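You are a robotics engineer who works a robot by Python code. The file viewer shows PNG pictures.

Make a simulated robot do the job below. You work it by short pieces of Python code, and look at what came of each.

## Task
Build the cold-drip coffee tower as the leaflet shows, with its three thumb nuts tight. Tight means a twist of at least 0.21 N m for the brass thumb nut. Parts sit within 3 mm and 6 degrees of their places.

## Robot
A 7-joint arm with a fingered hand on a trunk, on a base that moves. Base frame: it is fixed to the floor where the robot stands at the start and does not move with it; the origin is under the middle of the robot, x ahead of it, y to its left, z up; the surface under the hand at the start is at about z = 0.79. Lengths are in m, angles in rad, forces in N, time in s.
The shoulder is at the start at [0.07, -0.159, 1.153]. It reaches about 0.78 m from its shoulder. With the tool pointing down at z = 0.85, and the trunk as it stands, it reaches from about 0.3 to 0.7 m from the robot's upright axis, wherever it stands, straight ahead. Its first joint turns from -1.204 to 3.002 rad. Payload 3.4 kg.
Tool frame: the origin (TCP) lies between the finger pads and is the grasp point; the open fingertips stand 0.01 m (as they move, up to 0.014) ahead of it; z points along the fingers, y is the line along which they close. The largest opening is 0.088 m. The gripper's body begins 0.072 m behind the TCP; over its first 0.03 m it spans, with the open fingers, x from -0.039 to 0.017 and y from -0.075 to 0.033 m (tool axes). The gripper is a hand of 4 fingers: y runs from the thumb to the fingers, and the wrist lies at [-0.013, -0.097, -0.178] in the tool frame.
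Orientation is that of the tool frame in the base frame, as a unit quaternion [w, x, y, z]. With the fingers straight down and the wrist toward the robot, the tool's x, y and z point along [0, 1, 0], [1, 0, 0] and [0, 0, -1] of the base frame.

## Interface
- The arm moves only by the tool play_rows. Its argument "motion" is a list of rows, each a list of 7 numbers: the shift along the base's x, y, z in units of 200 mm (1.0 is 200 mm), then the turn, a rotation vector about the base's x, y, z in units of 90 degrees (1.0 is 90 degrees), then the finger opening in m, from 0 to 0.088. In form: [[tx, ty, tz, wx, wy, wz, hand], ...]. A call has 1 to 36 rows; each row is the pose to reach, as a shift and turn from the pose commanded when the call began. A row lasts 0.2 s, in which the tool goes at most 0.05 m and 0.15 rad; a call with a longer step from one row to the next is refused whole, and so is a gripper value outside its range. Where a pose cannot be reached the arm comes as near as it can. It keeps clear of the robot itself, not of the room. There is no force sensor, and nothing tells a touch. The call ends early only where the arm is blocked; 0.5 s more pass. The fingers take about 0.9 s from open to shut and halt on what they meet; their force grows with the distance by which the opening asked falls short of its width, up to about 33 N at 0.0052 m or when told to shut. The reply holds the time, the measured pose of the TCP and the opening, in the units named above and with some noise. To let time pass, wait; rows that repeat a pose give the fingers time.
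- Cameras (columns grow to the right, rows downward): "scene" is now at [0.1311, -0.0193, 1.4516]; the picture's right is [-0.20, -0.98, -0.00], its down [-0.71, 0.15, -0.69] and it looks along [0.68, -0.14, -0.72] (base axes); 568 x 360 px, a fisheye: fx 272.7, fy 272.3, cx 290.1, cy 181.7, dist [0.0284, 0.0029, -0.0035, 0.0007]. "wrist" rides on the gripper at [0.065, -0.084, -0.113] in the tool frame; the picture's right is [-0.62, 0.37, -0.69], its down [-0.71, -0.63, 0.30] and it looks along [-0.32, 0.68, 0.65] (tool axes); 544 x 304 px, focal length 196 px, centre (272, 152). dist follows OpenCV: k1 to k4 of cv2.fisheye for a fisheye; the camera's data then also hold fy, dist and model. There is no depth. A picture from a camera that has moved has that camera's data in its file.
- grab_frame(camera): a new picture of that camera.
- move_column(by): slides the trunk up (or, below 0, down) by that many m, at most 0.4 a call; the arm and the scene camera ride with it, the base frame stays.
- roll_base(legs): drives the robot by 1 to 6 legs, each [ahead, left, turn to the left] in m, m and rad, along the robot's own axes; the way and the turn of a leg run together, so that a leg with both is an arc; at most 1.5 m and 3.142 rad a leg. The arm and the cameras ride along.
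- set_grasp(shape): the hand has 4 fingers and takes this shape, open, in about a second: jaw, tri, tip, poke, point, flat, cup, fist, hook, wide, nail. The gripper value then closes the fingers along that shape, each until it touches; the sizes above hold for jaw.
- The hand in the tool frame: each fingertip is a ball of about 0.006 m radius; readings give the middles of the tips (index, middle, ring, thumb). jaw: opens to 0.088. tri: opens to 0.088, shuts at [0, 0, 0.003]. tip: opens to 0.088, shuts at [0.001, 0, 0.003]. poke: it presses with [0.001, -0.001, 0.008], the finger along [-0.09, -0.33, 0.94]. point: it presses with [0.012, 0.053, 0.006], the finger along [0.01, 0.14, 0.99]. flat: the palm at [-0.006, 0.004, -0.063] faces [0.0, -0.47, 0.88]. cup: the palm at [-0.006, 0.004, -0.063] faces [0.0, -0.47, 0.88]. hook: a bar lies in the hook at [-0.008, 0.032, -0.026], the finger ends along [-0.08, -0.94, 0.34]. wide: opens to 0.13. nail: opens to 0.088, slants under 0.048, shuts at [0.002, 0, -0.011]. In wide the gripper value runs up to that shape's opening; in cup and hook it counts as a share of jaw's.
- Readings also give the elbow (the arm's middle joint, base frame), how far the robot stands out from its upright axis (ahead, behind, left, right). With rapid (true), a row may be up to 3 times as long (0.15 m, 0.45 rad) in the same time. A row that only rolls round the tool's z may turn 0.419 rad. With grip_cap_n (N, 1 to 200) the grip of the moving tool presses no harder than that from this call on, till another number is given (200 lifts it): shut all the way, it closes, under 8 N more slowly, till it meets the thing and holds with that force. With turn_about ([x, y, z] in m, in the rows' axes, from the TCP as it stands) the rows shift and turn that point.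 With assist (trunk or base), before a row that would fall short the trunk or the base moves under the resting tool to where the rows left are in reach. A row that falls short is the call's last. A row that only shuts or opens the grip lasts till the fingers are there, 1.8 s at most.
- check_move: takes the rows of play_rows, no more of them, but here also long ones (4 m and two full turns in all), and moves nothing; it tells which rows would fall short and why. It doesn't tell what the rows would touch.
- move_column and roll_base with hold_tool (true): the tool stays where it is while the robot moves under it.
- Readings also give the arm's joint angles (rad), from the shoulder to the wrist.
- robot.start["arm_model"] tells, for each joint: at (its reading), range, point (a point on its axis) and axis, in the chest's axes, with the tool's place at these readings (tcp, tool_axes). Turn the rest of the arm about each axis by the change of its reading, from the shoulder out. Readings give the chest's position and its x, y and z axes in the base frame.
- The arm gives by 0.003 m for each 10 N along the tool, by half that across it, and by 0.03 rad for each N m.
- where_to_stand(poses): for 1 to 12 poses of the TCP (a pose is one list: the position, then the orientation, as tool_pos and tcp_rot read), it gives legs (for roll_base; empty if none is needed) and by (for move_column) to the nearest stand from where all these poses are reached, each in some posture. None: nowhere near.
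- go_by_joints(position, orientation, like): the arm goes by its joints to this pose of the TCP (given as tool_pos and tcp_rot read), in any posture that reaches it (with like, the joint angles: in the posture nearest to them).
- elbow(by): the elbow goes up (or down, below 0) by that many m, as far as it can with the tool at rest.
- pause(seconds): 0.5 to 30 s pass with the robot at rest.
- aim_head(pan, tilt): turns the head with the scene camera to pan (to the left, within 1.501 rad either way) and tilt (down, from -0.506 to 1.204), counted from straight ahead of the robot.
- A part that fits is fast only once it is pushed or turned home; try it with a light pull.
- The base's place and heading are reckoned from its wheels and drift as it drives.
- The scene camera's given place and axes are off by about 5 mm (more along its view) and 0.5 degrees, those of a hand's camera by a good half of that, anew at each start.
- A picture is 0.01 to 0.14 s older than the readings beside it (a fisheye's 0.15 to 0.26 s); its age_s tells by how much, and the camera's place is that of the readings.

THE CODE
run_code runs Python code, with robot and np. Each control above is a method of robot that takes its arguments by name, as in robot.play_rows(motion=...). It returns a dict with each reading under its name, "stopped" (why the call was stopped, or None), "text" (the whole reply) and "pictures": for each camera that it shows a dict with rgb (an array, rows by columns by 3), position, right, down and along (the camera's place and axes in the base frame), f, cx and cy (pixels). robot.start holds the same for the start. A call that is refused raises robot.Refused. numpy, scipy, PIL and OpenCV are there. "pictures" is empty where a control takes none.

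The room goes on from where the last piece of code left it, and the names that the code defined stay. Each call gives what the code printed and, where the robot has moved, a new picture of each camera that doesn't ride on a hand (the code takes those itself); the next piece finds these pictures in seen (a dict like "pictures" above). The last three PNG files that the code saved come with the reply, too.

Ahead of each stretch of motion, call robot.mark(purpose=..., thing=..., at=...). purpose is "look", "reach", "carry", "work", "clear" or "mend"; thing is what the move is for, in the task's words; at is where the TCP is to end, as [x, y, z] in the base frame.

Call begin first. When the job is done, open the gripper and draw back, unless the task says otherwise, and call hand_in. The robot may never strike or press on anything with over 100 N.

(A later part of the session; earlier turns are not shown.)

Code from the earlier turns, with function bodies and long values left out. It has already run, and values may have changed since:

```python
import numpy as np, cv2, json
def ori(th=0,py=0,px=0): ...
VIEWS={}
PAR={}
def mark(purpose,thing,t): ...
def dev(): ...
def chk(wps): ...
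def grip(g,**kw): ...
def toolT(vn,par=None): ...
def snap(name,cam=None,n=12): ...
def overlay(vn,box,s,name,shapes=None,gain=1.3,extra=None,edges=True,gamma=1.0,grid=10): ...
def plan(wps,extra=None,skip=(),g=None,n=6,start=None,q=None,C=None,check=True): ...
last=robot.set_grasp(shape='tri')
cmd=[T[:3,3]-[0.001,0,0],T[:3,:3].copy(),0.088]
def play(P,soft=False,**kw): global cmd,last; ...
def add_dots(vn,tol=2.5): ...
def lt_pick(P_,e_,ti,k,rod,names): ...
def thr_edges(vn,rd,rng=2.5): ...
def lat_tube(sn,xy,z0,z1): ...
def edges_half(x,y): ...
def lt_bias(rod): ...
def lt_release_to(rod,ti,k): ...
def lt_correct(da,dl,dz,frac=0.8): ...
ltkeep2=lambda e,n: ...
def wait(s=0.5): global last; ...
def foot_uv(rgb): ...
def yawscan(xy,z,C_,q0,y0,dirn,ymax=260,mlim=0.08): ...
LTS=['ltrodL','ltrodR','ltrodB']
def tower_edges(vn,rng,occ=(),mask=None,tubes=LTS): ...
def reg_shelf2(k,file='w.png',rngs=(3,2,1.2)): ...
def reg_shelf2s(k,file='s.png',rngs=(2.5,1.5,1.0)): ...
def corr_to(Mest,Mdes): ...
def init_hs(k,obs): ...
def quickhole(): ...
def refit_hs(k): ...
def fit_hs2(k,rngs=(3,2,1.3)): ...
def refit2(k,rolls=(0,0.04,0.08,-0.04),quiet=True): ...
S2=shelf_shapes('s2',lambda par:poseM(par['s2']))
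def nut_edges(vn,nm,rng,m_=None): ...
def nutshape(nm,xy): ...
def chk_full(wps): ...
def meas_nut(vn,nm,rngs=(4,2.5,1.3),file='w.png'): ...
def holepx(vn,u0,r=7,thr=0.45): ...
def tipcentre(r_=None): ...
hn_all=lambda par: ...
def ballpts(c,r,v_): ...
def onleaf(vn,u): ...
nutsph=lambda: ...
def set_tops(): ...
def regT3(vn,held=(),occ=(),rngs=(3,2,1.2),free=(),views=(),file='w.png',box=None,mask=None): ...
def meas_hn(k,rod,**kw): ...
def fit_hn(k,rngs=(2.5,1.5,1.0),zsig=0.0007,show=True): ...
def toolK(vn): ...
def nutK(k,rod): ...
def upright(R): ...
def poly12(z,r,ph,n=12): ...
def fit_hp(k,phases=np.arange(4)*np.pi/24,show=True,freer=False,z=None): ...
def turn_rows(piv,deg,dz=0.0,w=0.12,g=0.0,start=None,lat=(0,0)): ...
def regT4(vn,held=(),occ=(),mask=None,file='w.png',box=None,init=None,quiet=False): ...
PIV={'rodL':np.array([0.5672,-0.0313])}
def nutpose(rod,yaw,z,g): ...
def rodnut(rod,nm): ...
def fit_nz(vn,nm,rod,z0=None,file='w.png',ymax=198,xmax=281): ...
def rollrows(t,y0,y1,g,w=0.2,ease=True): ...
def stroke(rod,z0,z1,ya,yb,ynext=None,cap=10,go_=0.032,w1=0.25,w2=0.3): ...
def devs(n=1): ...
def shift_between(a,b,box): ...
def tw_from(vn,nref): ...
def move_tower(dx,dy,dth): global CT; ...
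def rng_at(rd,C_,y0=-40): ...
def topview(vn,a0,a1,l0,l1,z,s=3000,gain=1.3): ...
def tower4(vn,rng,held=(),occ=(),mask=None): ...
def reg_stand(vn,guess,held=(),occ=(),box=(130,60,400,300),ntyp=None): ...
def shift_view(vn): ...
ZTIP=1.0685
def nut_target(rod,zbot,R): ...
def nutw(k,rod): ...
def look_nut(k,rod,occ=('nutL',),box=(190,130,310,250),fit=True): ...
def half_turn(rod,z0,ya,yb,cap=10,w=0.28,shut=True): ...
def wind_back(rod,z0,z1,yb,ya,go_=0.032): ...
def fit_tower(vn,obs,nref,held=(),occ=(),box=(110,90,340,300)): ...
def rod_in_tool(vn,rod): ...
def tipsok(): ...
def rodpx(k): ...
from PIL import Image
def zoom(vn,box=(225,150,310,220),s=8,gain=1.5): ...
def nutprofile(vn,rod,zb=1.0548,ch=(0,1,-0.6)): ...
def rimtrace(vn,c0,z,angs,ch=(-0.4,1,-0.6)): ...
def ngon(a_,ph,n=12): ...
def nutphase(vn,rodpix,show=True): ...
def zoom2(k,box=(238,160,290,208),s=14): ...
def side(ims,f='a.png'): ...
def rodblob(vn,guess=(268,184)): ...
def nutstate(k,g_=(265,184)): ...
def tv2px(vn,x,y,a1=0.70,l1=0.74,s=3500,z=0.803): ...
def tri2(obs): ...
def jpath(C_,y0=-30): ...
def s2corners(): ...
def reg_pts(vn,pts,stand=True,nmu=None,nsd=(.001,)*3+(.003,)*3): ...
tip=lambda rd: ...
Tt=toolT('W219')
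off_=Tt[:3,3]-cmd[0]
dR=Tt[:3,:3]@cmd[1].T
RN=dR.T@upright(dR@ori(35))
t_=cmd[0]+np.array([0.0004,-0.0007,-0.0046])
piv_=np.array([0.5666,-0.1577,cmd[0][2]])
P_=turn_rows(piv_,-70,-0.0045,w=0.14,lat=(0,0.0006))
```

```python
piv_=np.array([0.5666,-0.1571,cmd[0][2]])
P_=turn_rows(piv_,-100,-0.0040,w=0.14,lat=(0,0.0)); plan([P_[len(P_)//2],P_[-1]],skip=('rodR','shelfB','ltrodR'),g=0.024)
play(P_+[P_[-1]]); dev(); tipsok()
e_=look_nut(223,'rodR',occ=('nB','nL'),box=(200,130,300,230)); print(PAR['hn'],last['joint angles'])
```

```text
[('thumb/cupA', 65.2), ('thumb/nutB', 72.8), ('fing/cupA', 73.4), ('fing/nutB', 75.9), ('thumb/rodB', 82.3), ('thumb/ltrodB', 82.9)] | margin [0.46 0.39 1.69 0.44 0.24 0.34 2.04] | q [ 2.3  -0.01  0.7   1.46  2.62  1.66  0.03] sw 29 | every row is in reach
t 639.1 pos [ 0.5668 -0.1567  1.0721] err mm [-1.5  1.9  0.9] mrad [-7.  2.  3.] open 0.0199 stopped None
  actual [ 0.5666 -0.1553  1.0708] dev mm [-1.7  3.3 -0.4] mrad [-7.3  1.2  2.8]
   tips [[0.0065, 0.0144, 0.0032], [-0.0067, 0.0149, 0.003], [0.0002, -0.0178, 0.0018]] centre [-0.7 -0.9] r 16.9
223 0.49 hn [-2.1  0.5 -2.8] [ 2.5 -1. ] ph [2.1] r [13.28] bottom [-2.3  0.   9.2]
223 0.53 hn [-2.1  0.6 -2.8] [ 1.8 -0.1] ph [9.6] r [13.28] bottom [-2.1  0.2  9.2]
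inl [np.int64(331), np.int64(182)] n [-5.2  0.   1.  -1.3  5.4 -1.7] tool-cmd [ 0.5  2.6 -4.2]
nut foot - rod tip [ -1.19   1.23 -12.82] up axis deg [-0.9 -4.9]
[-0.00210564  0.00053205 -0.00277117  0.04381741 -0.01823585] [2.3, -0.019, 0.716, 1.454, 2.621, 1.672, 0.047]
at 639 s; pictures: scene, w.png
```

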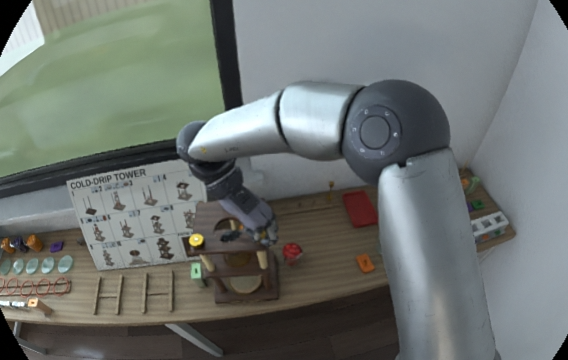

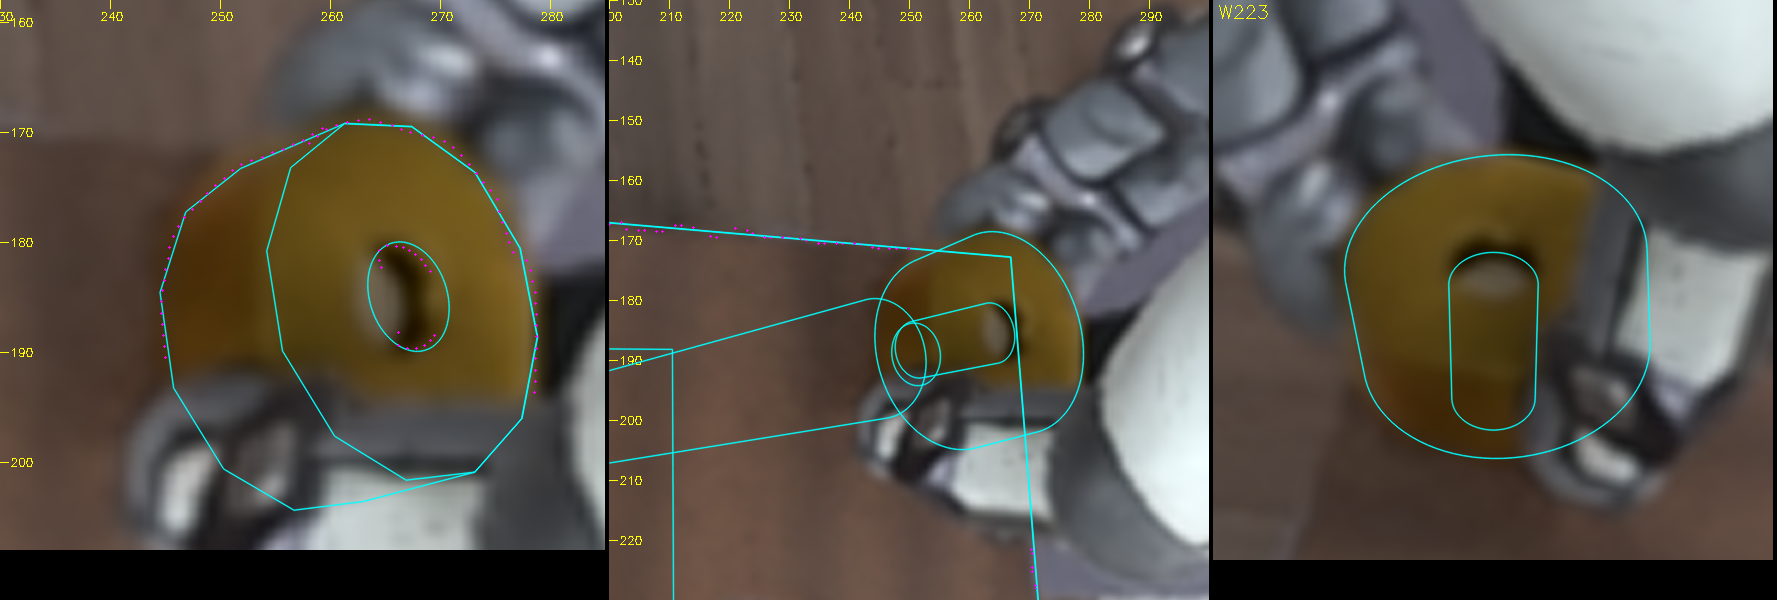

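```python
PIV['rodR']=np.array([0.5665,-0.1568]); t0_=np.r_[PIV['rodR'],1.0705]
play([(cmd[0],cmd[1],0.034),(t0_,ori(-130),0.034)]+rollrows(t0_,-130,35,0.034,0.34)+[(t0_,ori(35),0.034)]); T_=dev(); snap('W224')
rodnut('rodR','nR'); regT4('W224',occ=['nB','nL','nR'],quiet=True,file=None,init=PAR['n_W221']); rod_in_tool('W224','rodR'); o_=fit_nz('W224','nR','rodR',file='a.png'); print(last['joint angles'])
```

```text
t 642.9 pos [ 0.5657 -0.1543  1.0702] err mm [-0.8  2.5 -0.3] mrad [ 0. -6. -1.] open 0.0347 stopped None
  actual [ 0.5665 -0.1547  1.0686] dev mm [-0.   2.1 -1.9] mrad [-0.5 -4.5 -1.2]
inl [np.int64(326), np.int64(325)] n [ 1.7  1.   2.   7.3 -4.3 -2.6] tool-cmd [ 2.3  2.2 -2.5]
rod in tool [-0.1 -0.5  4. ]
nut bottom z 1.0607  gap to shelf 9.4 mm
[2.529, 0.62, 0.724, 2.278, 1.428, 0.562, -2.075]
at 643 s; pictures: scene, a.png
```

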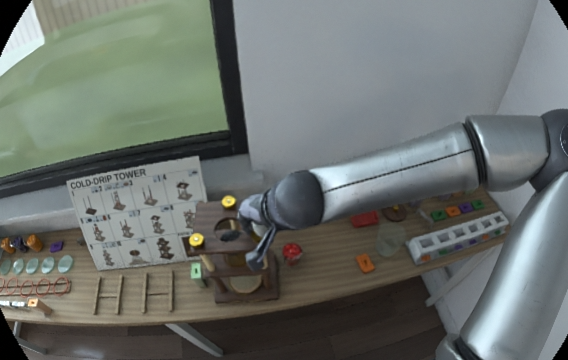

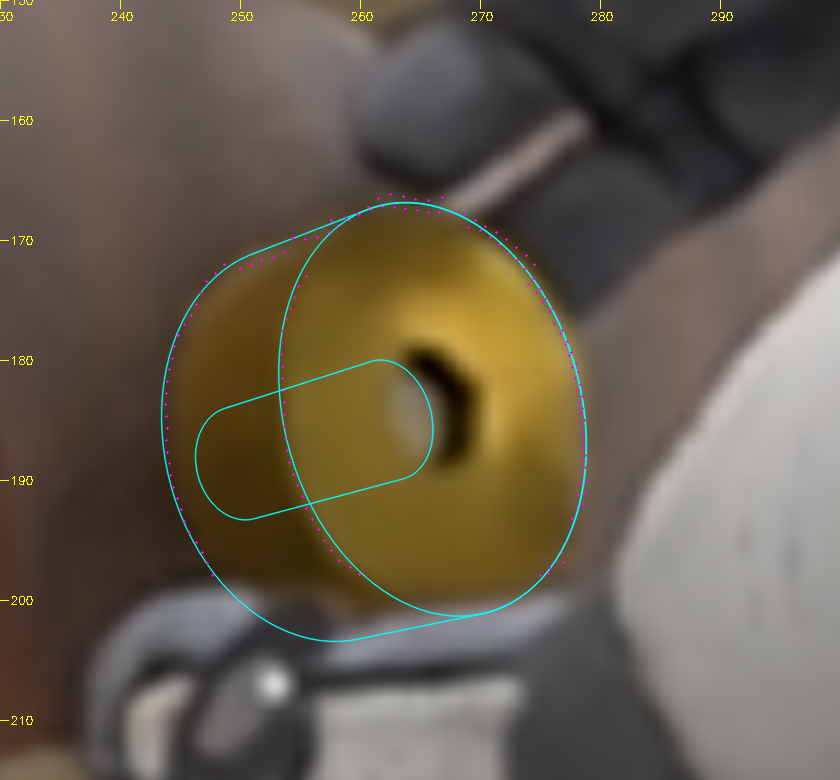

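```python
mark('work','third brass thumb nut',np.r_[PIV['rodR'],1.066])
PIV['rodR']=np.array([0.5665,-0.1570]); z_=1.0714
print(chk([(np.r_[PIV['rodR'],z_],ori(y_),0.0) for y_ in (35,0,-35,-70,-105,-140)]))
for i in range(3):
    stroke('rodR',z_,z_-0.0005,35,-140,cap=9,w1=0.28,w2=0.34); z_-=0.0005
dev(); snap('W225'); regT4('W225',occ=['nB','nL','nR'],quiet=True,file=None,init=PAR['n_W224']); rod_in_tool('W225','rodR'); o_=fit_nz('W225','nR','rodR',file='a.png')
```

```text
every row is in reach
t 649.4 pos [ 0.5665 -0.155   1.0706] err mm [-0.   2.  -0.3] mrad [-4. -5.  3.] open 0.0304 stopped None
    [2.525, 0.627, 0.73, 2.276, 1.433, 0.565, -2.089]
t 656.4 pos [ 0.5662 -0.1546  1.0717] err mm [-0.3  2.4  1.3] mrad [-1. -4.  2.] open 0.0317 stopped None
    [2.527, 0.623, 0.728, 2.279, 1.431, 0.565, -2.08]
t 663.4 pos [ 0.5661 -0.155   1.0699] err mm [-0.4  2.   0. ] mrad [-1. -4.  2.] open 0.0315 stopped None
    [2.527, 0.62, 0.723, 2.276, 1.431, 0.56, -2.08]
  actual [ 0.5665 -0.1548  1.0692] dev mm [ 0.   2.2 -0.7] mrad [-1.3 -2.4  1.1]
inl [np.int64(342), np.int64(337)] n [ 1.4  1.3  2.5  6.  -5.8 -3.6] tool-cmd [ 2.3  1.9 -2.1]
rod in tool [ 0.3 -0.2  3.8]
nut bottom z 1.0589  gap to shelf 7.6 mm
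at 663 s; pictures: scene, a.png
```

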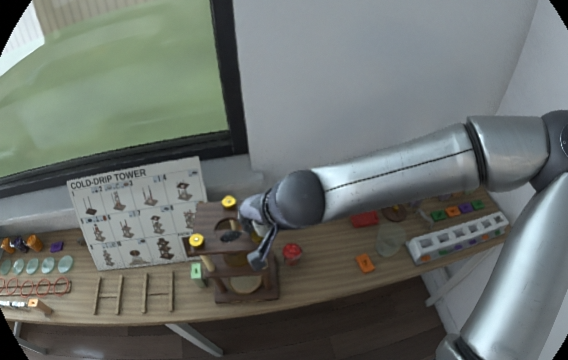

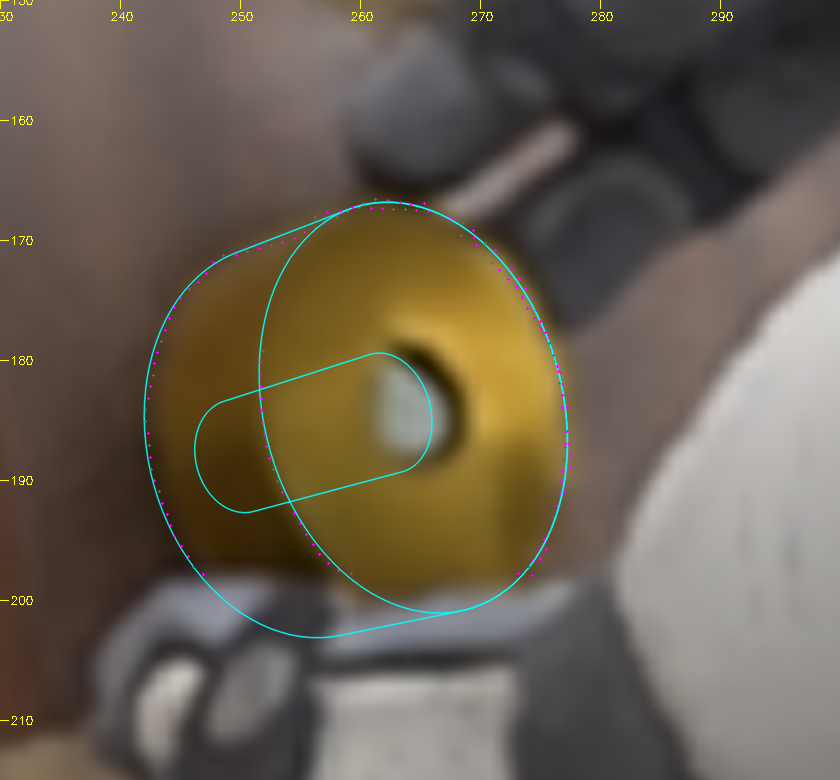

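```python
for i in range(5):
    stroke('rodR',z_,z_-0.0006,35,-140,cap=9,w1=0.28,w2=0.34); z_-=0.0006
dev(); snap('W226'); regT4('W226',occ=['nB','nL','nR'],quiet=True,file=None,init=PAR['n_W225']); rod_in_tool('W226','rodR'); o_=fit_nz('W226','nR','rodR',file='a.png')
```

```text
t 670.5 pos [ 0.5654 -0.1544  1.0691] err mm [-1.1  2.6 -0.2] mrad [ 1. -3.  2.] open 0.0324 stopped None
    [2.527, 0.618, 0.724, 2.276, 1.433, 0.56, -2.082]
t 677.1 pos [ 0.5656 -0.1547  1.0672] err mm [-0.9  2.3 -1.5] mrad [-3. -1. -1.] open 0.0312 stopped None
    [2.519, 0.62, 0.73, 2.274, 1.428, 0.565, -2.077]
t 684.2 pos [ 0.5657 -0.1545  1.0674] err mm [-0.8  2.5 -0.7] mrad [ 1. -4.  2.] open 0.0326 stopped None
    [2.515, 0.623, 0.731, 2.276, 1.415, 0.567, -2.072]
t 690.6 pos [ 0.5653 -0.1543  1.0671] err mm [-1.2  2.7 -0.4] mrad [4. 1. 2.] open 0.0302 stopped None
    [2.506, 0.63, 0.733, 2.278, 1.414, 0.569, -2.073]
t 697.7 pos [ 0.5658 -0.1543  1.0675] err mm [-0.7  2.7  0.6] mrad [ 2. -7. -4.] open 0.0313 stopped None
    [2.505, 0.63, 0.738, 2.279, 1.4, 0.576, -2.059]
  actual [ 0.5668 -0.1544  1.0665] dev mm [ 0.3  2.6 -0.4] mrad [ 1.2 -4.9 -3.2]
inl [np.int64(335), np.int64(333)] n [ 2.   2.2  2.2 10.1 -6.6 -0.3] tool-cmd [ 2.7  2.  -1.5]
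rod in tool [ 0.5 -0.6  1.4]
nut bottom z 1.0558  gap to shelf 4.5 mm
at 698 s; pictures: scene, a.png
```

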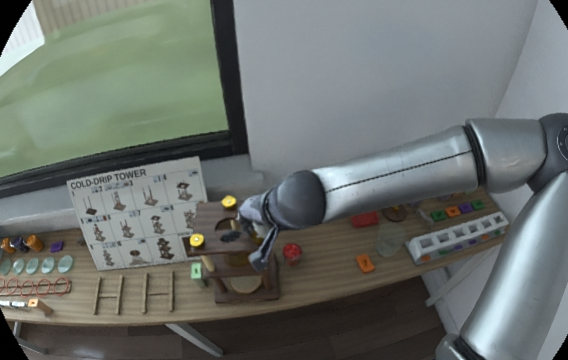

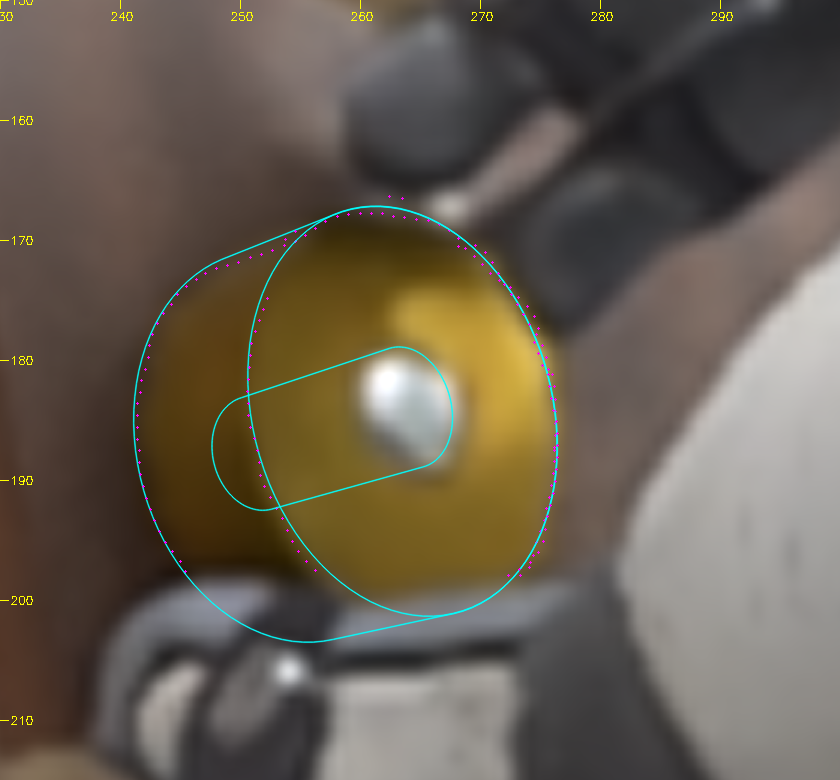

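```python
z_=1.0662
half_turn('rodR',z_,35,-140,cap=9,w=0.28); tipsok(); snap('W227'); nutstate('W227'); side([zoom2('W226'),zoom2('W227')])
```

```text
t 701.2 pos [ 0.5635 -0.154   1.0662] err mm [-3.  3.  0.] mrad [-2.  9.  3.] open 0.0186 stopped None
  actual [ 0.5635 -0.153   1.0655] dev mm [-3.   4.  -0.7] mrad [-3.3  8.7  3.8]
   twist of fingers 5.2 mm, arm 3.8 mrad [[0.0083, 0.0155, 0.003], [-0.0064, 0.0135, 0.0027], [-0.0042, -0.0167, 0.0017]]
   tips [[0.0083, 0.0155, 0.003], [-0.0064, 0.0135, 0.0027], [-0.0042, -0.0167, 0.0017]] centre [ 3.1 -1. ] r 17.3
W227 [263.5 181.6] area 80 world [ 0.5669 -0.1547] toolz 1.0655 in tool [ 3.4 -1.4 -4.8] tip dist [17.6 17.9 17. ]
at 701 s; pictures: scene, a.png
```

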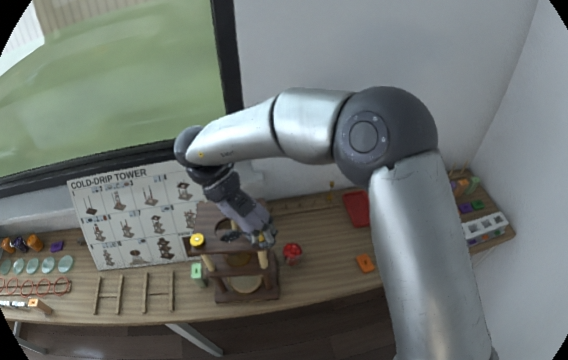

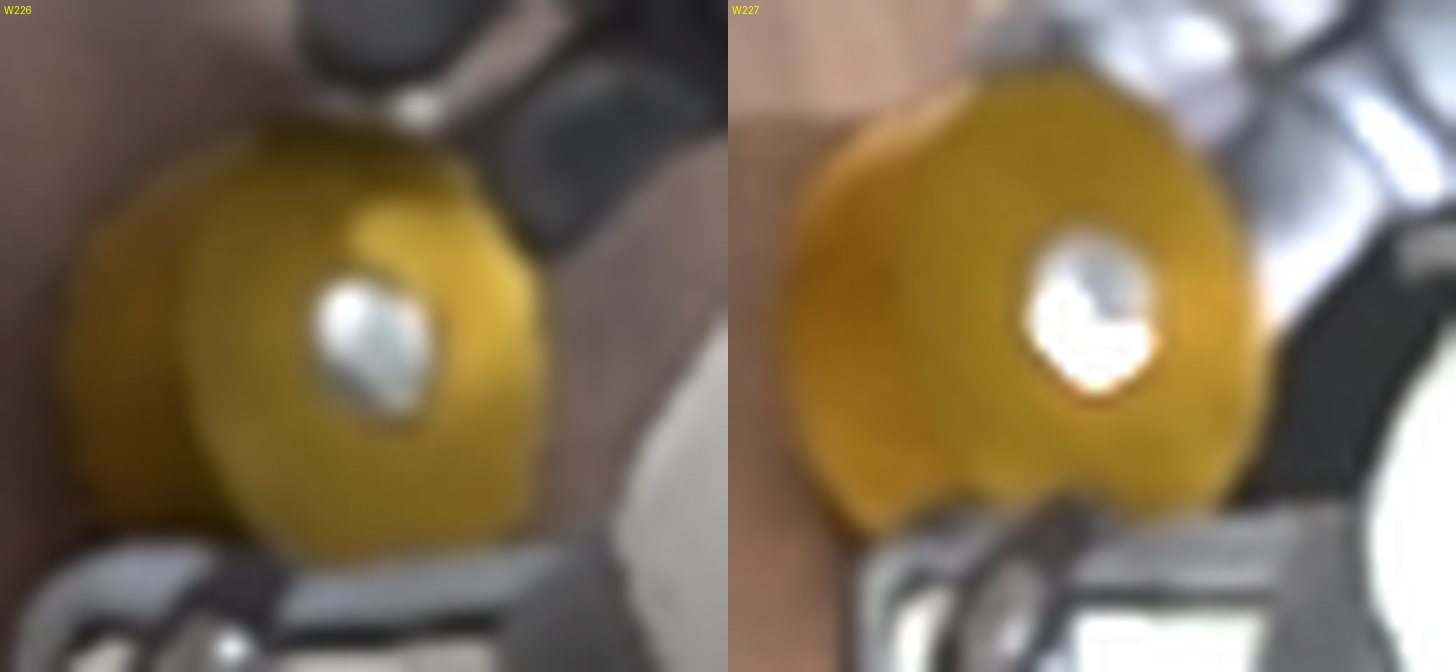

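```python
grip(0.034); dev()
t0_=np.r_[PIV['rodR'],z_]; play(rollrows(t0_,-140,25,0.034,0.34)+[(t0_,ori(25),0.034)]); dev(); snap('W228'); nutstate('W228')
regT4('W228',occ=['nB','nL','nR'],quiet=True,file=None,init=PAR['n_W226']); rod_in_tool('W228','rodR'); o_=fit_nz('W228','nR','rodR',file='a.png')
```

```text
t 702.6 pos [ 0.5661 -0.1535  1.0651] err mm [-0.4  3.5 -1.1] mrad [-2.  7.  3.] open 0.034 stopped None
  actual [ 0.5657 -0.1529  1.0653] dev mm [-0.8  4.1 -0.9] mrad [-2.   6.4  3.1]
t 705.2 pos [ 0.5651 -0.1533  1.0658] err mm [-1.4  3.7 -0.4] mrad [-3. -3.  3.] open 0.0342 stopped None
  actual [ 0.5659 -0.154   1.0656] dev mm [-0.6  3.  -0.6] mrad [-3.1 -2.2  3.5]
W228 [265.5 185.1] area 75 world [ 0.5637 -0.1547] toolz 1.0656 in tool [ 0.2 -2.3 -4.7] tip dist [26.2 25.5 22.4]
inl [np.int64(380), np.int64(378)] n [ 1.7  0.4  2.   7.4 -4.4 -2.7] tool-cmd [ 1.8  3.2 -1.1]
rod in tool [-1.1 -0.4  1.1]
nut bottom z 1.0556  gap to shelf 4.3 mm
at 705 s; pictures: scene, a.png
```

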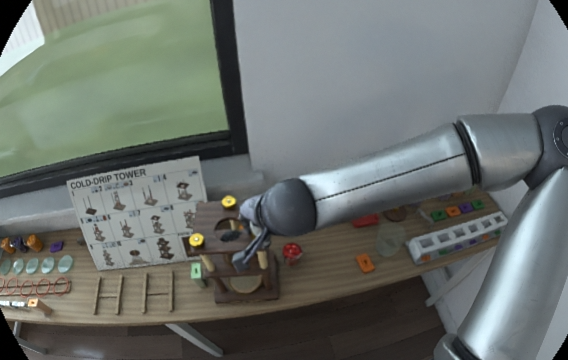

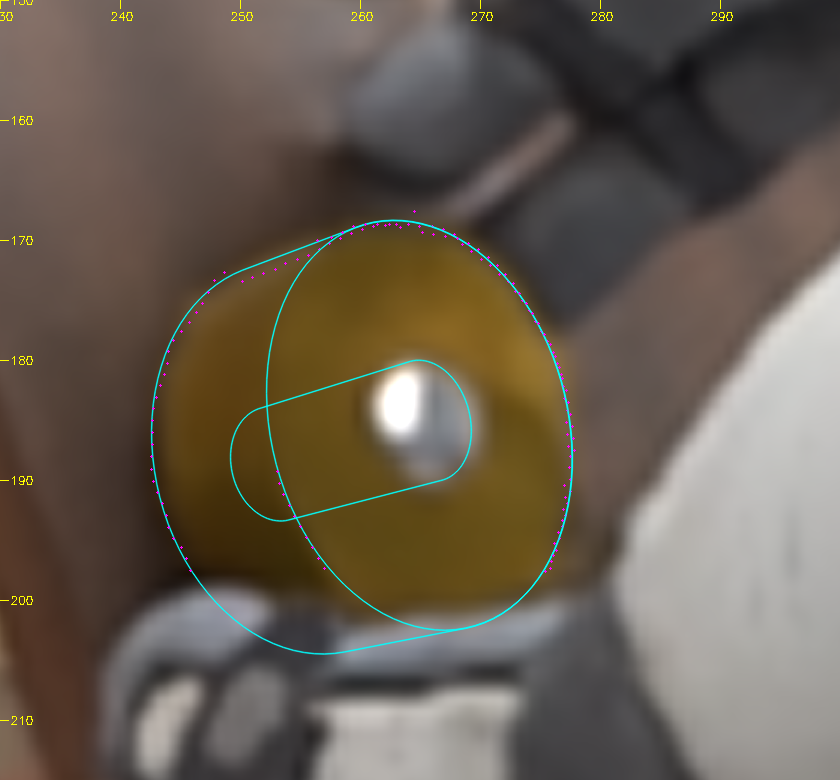

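```python
PIV['rodR']=np.array([0.5665,-0.1577]); z_=1.0664
half_turn('rodR',z_,25,-10,cap=12,w=0.15); tipsok(); snap('W229'); nutstate('W229'); side([zoom2('W228'),zoom2('W229')])
```

```text
t 707.6 pos [ 0.5663 -0.1559  1.0659] err mm [-0.2  1.8 -0.5] mrad [-0.  3. 10.] open 0.019 stopped None
  actual [ 0.5653 -0.1556  1.0654] dev mm [-1.2  2.1 -1. ] mrad [0.4 2.9 9.8]
   twist of fingers 6.2 mm, arm 9.8 mrad [[0.0087, 0.0137, 0.0032], [-0.0076, 0.0147, 0.0028], [-0.0057, -0.0172, 0.0014]]
   tips [[0.0087, 0.0137, 0.0032], [-0.0076, 0.0147, 0.0028], [-0.0057, -0.0172, 0.0014]] centre [-0.4 -0.9] r 17.2
W229 [265.6 183.2] area 72 world [ 0.5644 -0.1544] toolz 1.0654 in tool [ 1.1 -1.1 -4.9] tip dist [16.6 18.  17.5]
at 708 s; pictures: scene, a.png
```

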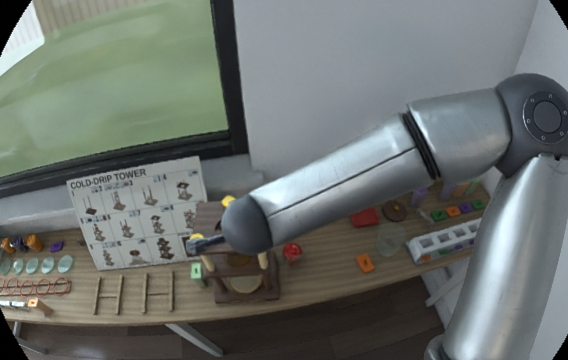

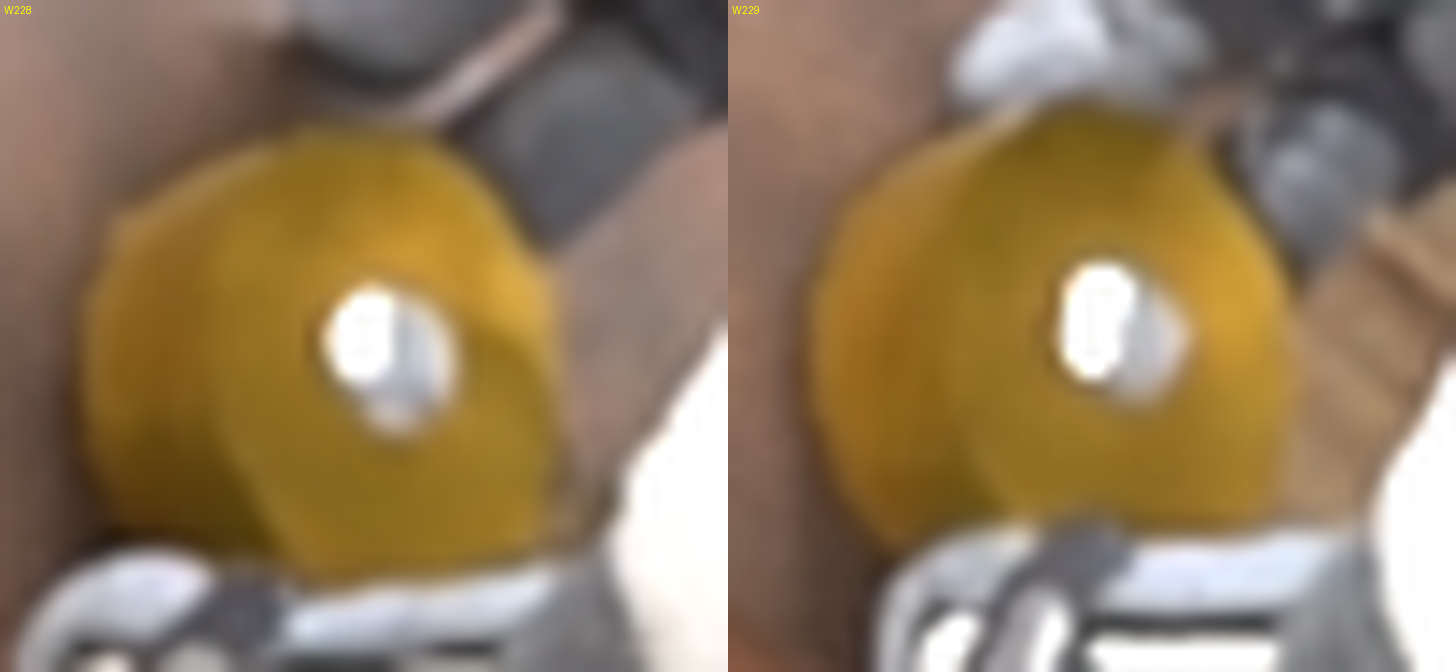

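```python
half_turn('rodR',z_,-10,-25,cap=17,w=0.12,shut=False); tipsok(); snap('W230'); nutstate('W230'); side([zoom2('W229'),zoom2('W230')])
```

```text
t 709.0 pos [ 0.5667 -0.1529  1.0651] err mm [ 0.2  4.8 -1.3] mrad [-1.  1. 10.] open 0.0176 stopped None
  actual [ 0.5662 -0.1533  1.0651] dev mm [-0.3  4.4 -1.3] mrad [0.5 2.2 8.8]
   twist of fingers -4.7 mm, arm 8.8 mrad [[0.0079, 0.0126, 0.0031], [-0.0093, 0.0162, 0.0028], [0.004, -0.0162, 0.0022]]
   tips [[0.0079, 0.0126, 0.0031], [-0.0093, 0.0162, 0.0028], [0.004, -0.0162, 0.0022]] centre [-3.8 -0.5] r 17.6
W230 [266.3 186.1] area 94 world [ 0.5635 -0.1526] toolz 1.0651 in tool [-0.5 -2.8 -5.2] tip dist [17.6 21.  14.1]
at 709 s; pictures: scene, a.png
```

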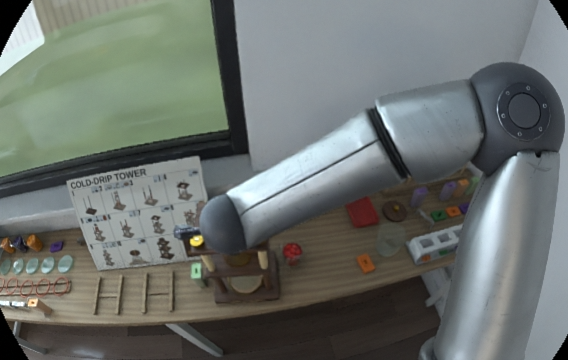

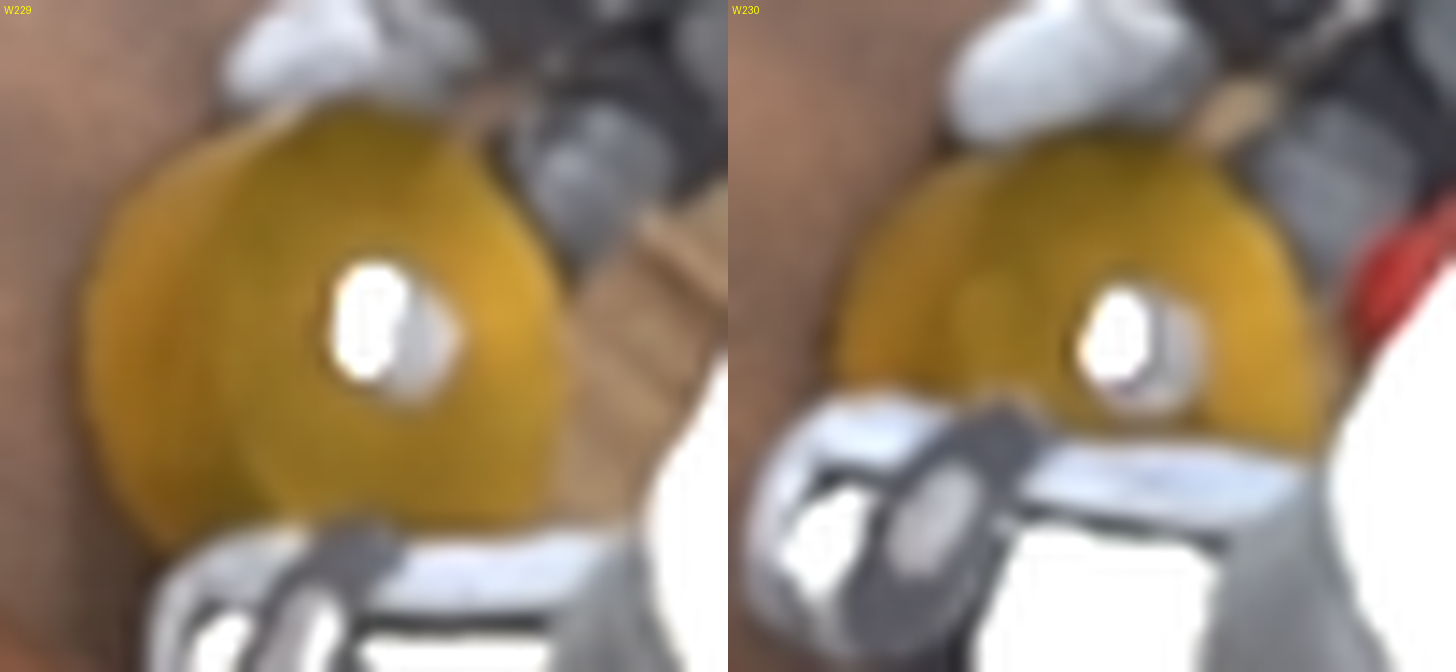

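```python
half_turn('rodR',z_,-25,-47,cap=17,w=0.12,shut=False); tipsok(); snap('W231'); nutstate('W231'); side([zoom2('W230'),zoom2('W231')])
```

```text
t 710.6 pos [ 0.5683 -0.1522  1.0653] err mm [ 1.8  5.5 -1.1] mrad [-1.  2.  9.] open 0.0158 stopped None
  actual [ 0.5688 -0.1516  1.0655] dev mm [ 2.3  6.1 -0.9] mrad [ 0.   1.1 10.1]
   twist of fingers -4.0 mm, arm 10.1 mrad [[0.007, 0.0089, 0.0033], [-0.0069, 0.0169, 0.0026], [0.0041, -0.0137, 0.0022]]
   tips [[0.007, 0.0089, 0.0033], [-0.0069, 0.0169, 0.0026], [0.0041, -0.0137, 0.0022]] centre [-7.8 -0.7] r 17.6
W231 [265.6 188.4] area 82 world [ 0.5649 -0.1492] toolz 1.0655 in tool [-1.1 -4.5 -4.8] tip dist [15.6 22.1 10.6]
at 711 s; pictures: scene, a.png
```

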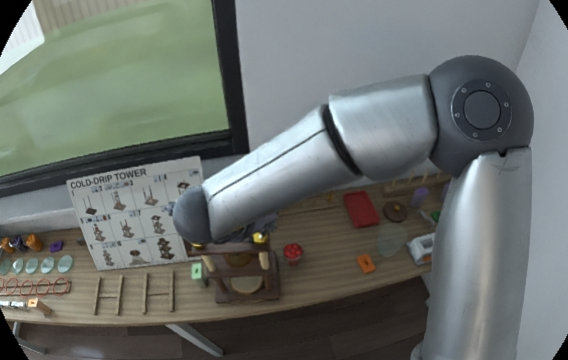

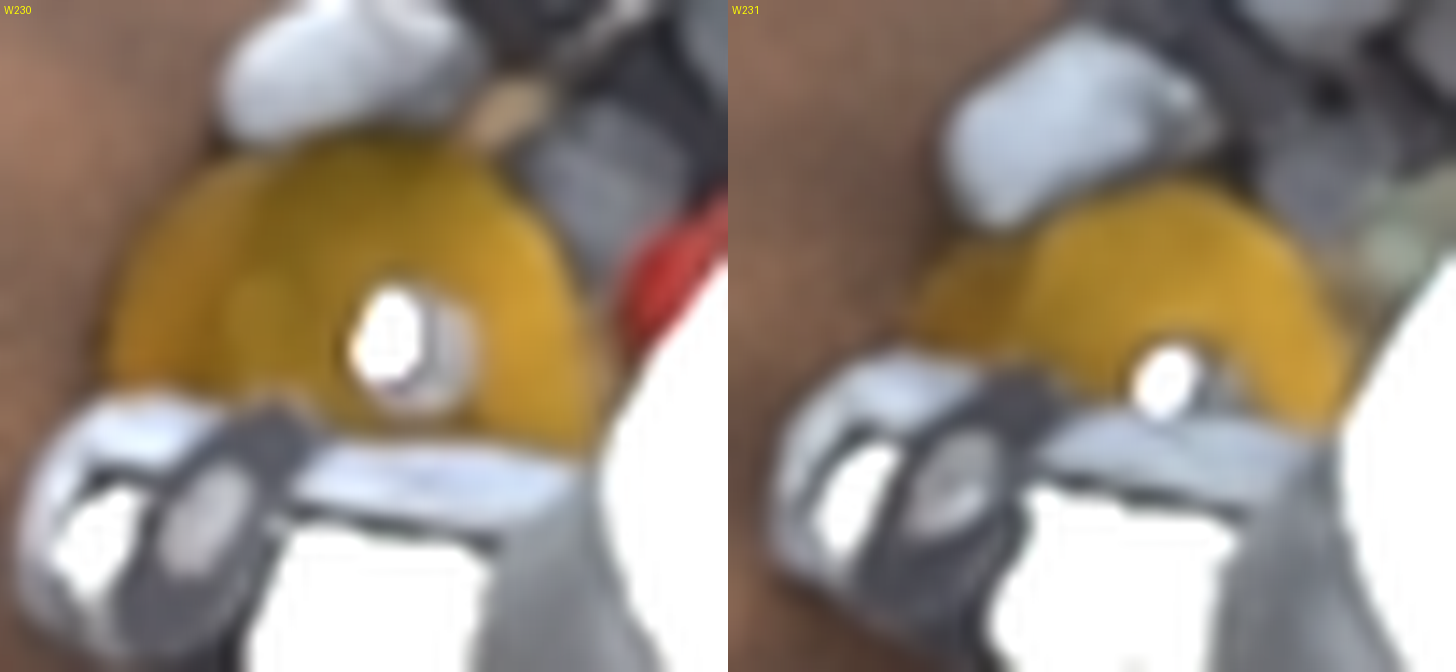

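```python
grip(0.036); dev(); snap('W232'); nutstate('W232'); side([zoom2('W231'),zoom2('W232')])
```

```text
t 712.1 pos [ 0.5654 -0.1545  1.0664] err mm [-1.1  3.2  0. ] mrad [-2.  3.  6.] open 0.0379 stopped None
  actual [ 0.565  -0.155   1.0659] dev mm [-1.5  2.7 -0.5] mrad [-1.3  3.5  4.2]
W232 [264.9 182.6] area 71 world [ 0.5656 -0.1534] toolz 1.0659 in tool [ 1.6 -0.8 -4.4] tip dist [26.  26.6 24.3]
at 712 s; pictures: scene, a.png
```

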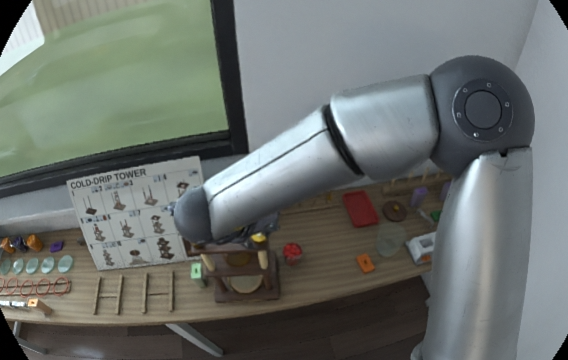

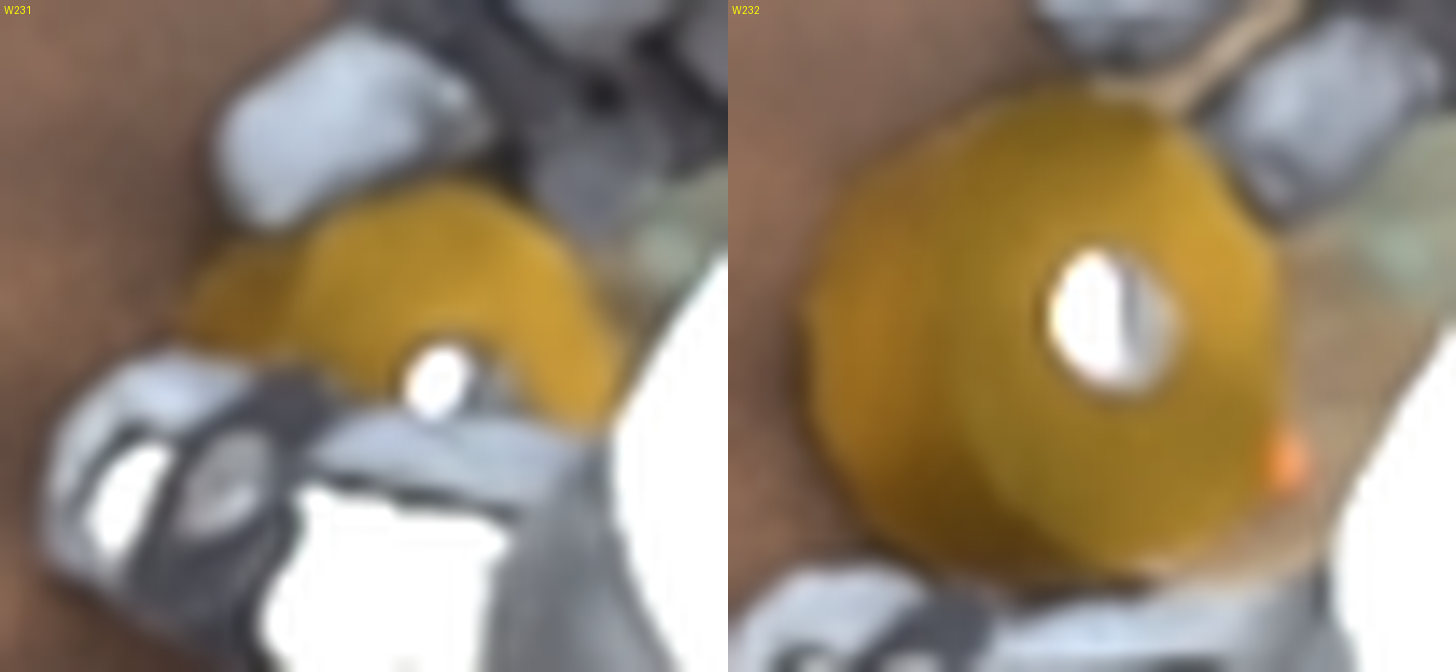

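```python
PIV['rodR']=np.array([0.5672,-0.1572]); z_=1.0677; t1_=np.r_[PIV['rodR'],z_]
play([(t1_,ori(-47),0.036),(t1_,ori(-47),0.0)],grip_cap_n=7); play([(t1_,ori(-47),0.0)],grip_cap_n=16); dev(); ok_=tipsok()
if ok_: half_turn('rodR',z_,-47,-71,cap=16,w=0.15,shut=False); tipsok()
snap('W233'); nutstate('W233'); side([zoom2('W232'),zoom2('W233')])
```

```text
t 713.9 pos [ 0.567  -0.1551  1.0668] err mm [-0.2  2.1 -0.9] mrad [-2.  3.  6.] open 0.0215 stopped None
t 714.7 pos [ 0.5674 -0.1549  1.0669] err mm [ 0.2  2.3 -0.8] mrad [-2.  3.  6.] open 0.0188 stopped None
  actual [ 0.5665 -0.1547  1.0661] dev mm [-0.7  2.5 -1.6] mrad [-1.   3.5  4.4]
   tips [[0.0074, 0.0143, 0.0039], [-0.0078, 0.0148, 0.0036], [0.0012, -0.0181, 0.0021]] centre [-0.7 -0.9] r 17.3
t 716.2 pos [ 0.5696 -0.1546  1.0666] err mm [ 2.4  2.6 -1.1] mrad [-2.  6.  7.] open 0.0174 stopped None
  actual [ 0.5694 -0.1544  1.0657] dev mm [ 2.2  2.8 -2. ] mrad [-1.8  4.8  4.5]
   twist of fingers 3.1 mm, arm 4.5 mrad [[0.008, 0.0121, 0.0025], [-0.0079, 0.0172, 0.0039], [-0.0031, -0.0169, 0.0016]]
   tips [[0.008, 0.0121, 0.0025], [-0.0079, 0.0172, 0.0039], [-0.0031, -0.0169, 0.0016]] centre [-4.6  0.3] r 17.2
W233 [267.6 185.9] area 74 world [ 0.5673 -0.1539] toolz 1.0657 in tool [-1.9 -1.2 -4.5] tip dist [16.5 19.3 15.8]
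at 716 s; pictures: scene, a.png
```

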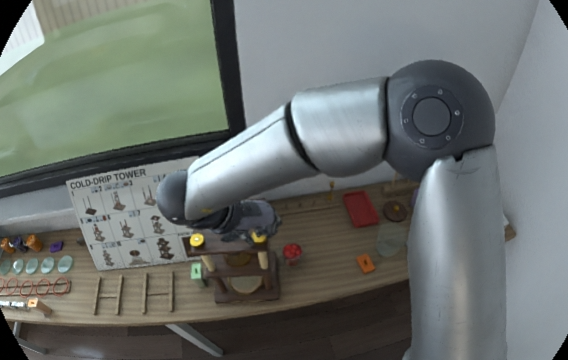

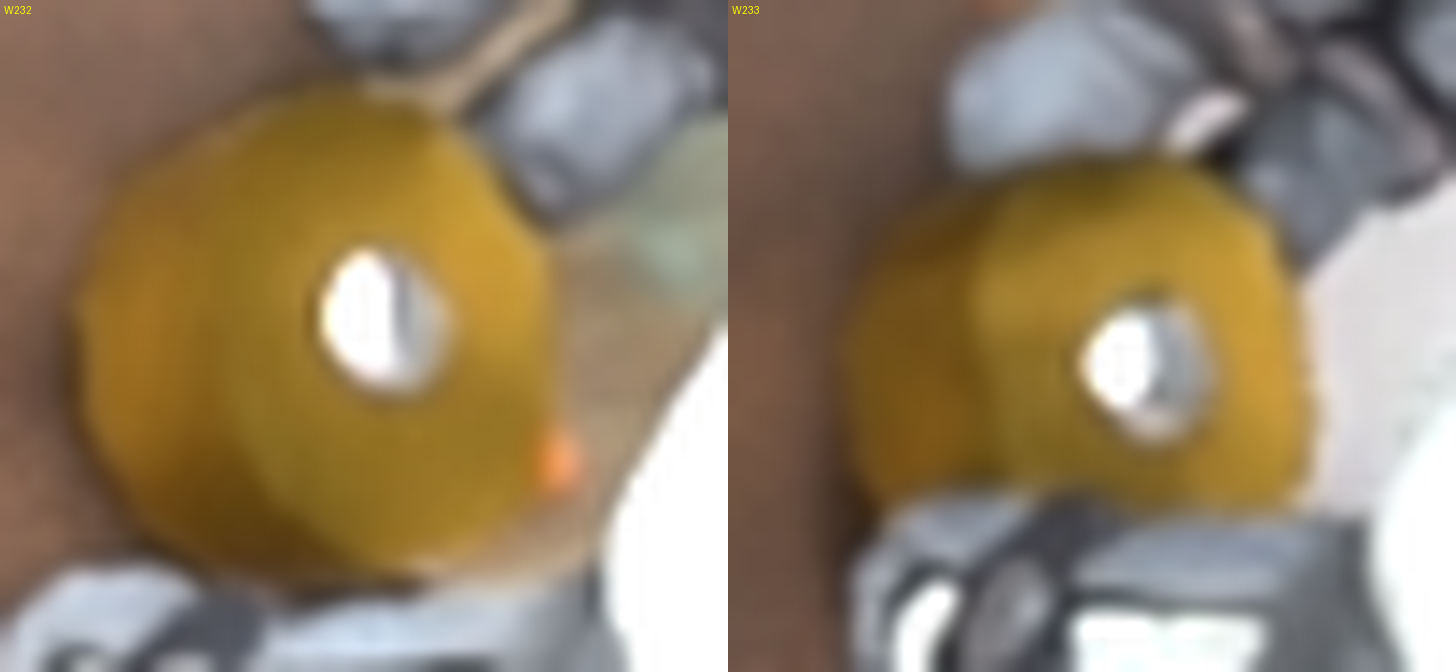

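```python
half_turn('rodR',z_,-71,-85,cap=16,w=0.12,shut=False); tipsok(); snap('W234'); nutstate('W234',(267,186)); side([zoom2('W233'),zoom2('W234')])
```

```text
t 717.3 pos [ 0.5706 -0.1546  1.0679] err mm [3.4 2.6 0.2] mrad [ 0. -2. 11.] open 0.0176 stopped None
  actual [ 0.5706 -0.1544  1.0666] dev mm [ 3.4  2.8 -1.1] mrad [-0.  -1.2 11. ]
   twist of fingers 3.7 mm, arm 11.0 mrad [[0.0078, 0.0109, 0.0029], [-0.0066, 0.0169, 0.0044], [-0.0031, -0.0169, 0.0016]]
   tips [[0.0078, 0.0109, 0.0029], [-0.0066, 0.0169, 0.0044], [-0.0031, -0.0169, 0.0016]] centre [-5.2 -0. ] r 17.0
W234 [269. 187.] area 68 world [ 0.5666 -0.1545] toolz 1.0666 in tool [-3.9 -0.3 -3.7] tip dist [16.2 17.4 16.6]
at 717 s; pictures: scene, a.png
```

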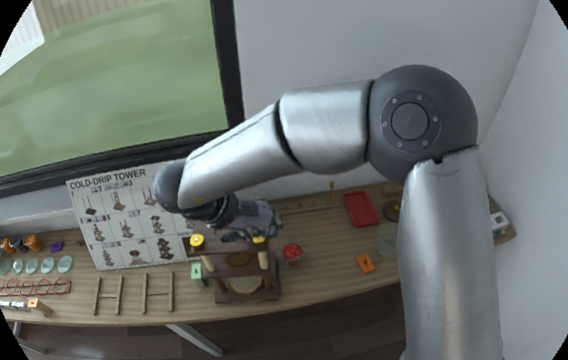

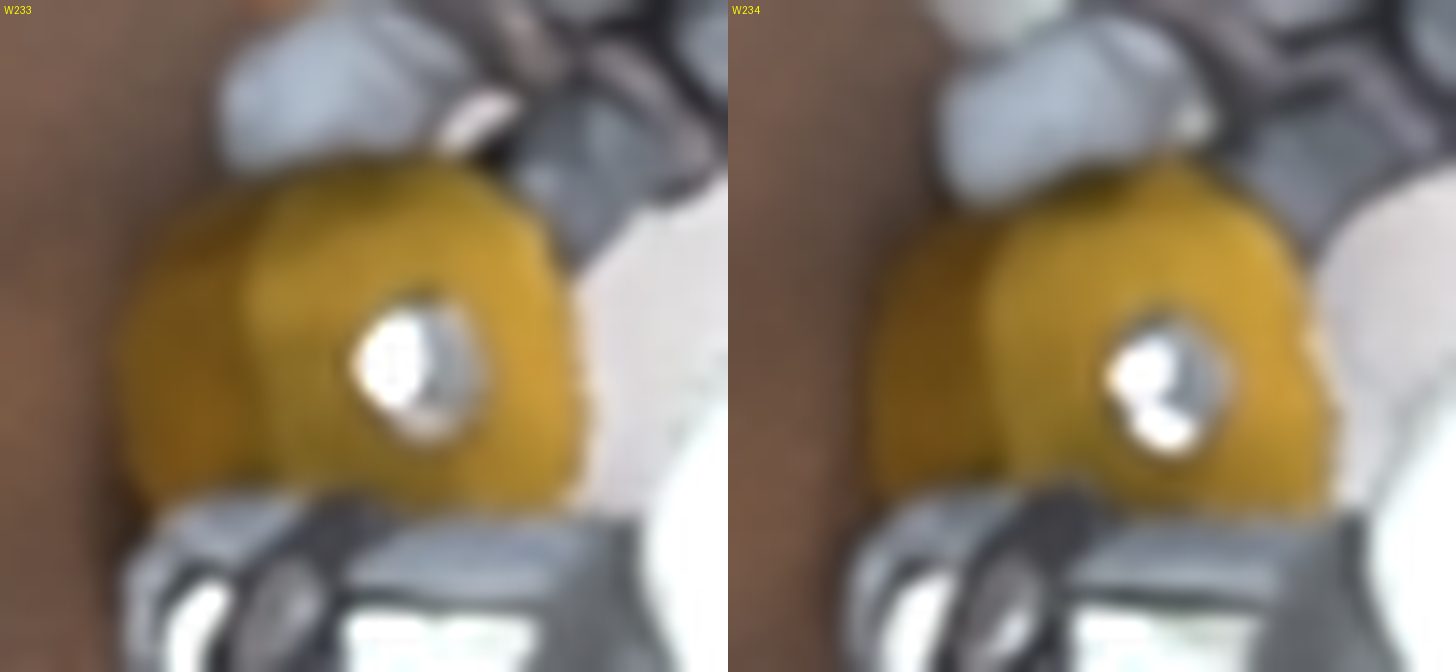

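```python
mark('clear','third brass thumb nut',np.r_[PIV['rodR'],1.10])
grip(0.038); dev(); snap('W235'); nutstate('W235',(265,184))
```

```text
t 718.9 pos [ 0.566  -0.154   1.0662] err mm [-1.2  3.2 -1.5] mrad [-1.  4. -1.] open 0.0388 stopped None
  actual [ 0.5665 -0.1531  1.0665] dev mm [-0.7  4.1 -1.2] mrad [-0.3  2.2 -0.4]
W235 [270.4 187.6] area 25 world [ 0.5612 -0.1538] toolz 1.0665 in tool [-5.3  0.2 -3.8] tip dist [28.1 24.9 27.5]
at 719 s; pictures: scene
```

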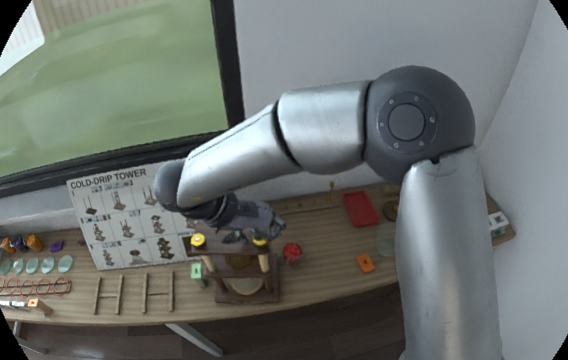

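```python
snap('S235'); 
a_=Image.fromarray(np.clip(VIEWS['W235']['rgb']*1.3,0,255).astype(np.uint8)).crop((130,60,400,300)).resize((1080,960),Image.LANCZOS)
b_=Image.fromarray(np.clip(VIEWS['W234']['rgb']*1.3,0,255).astype(np.uint8)).crop((130,60,400,300)).resize((810,720),Image.LANCZOS)
side([a_,b_])
side([Image.fromarray(overlay(k,(170,180,310,320),6,None,shapes=LTS+['sw.box']+S2+['nB','nL','nR'],gain=1.3)) for k in ('S218','S235')],'b.png')
```

```text
at 719 s; pictures: a.png, b.png
```

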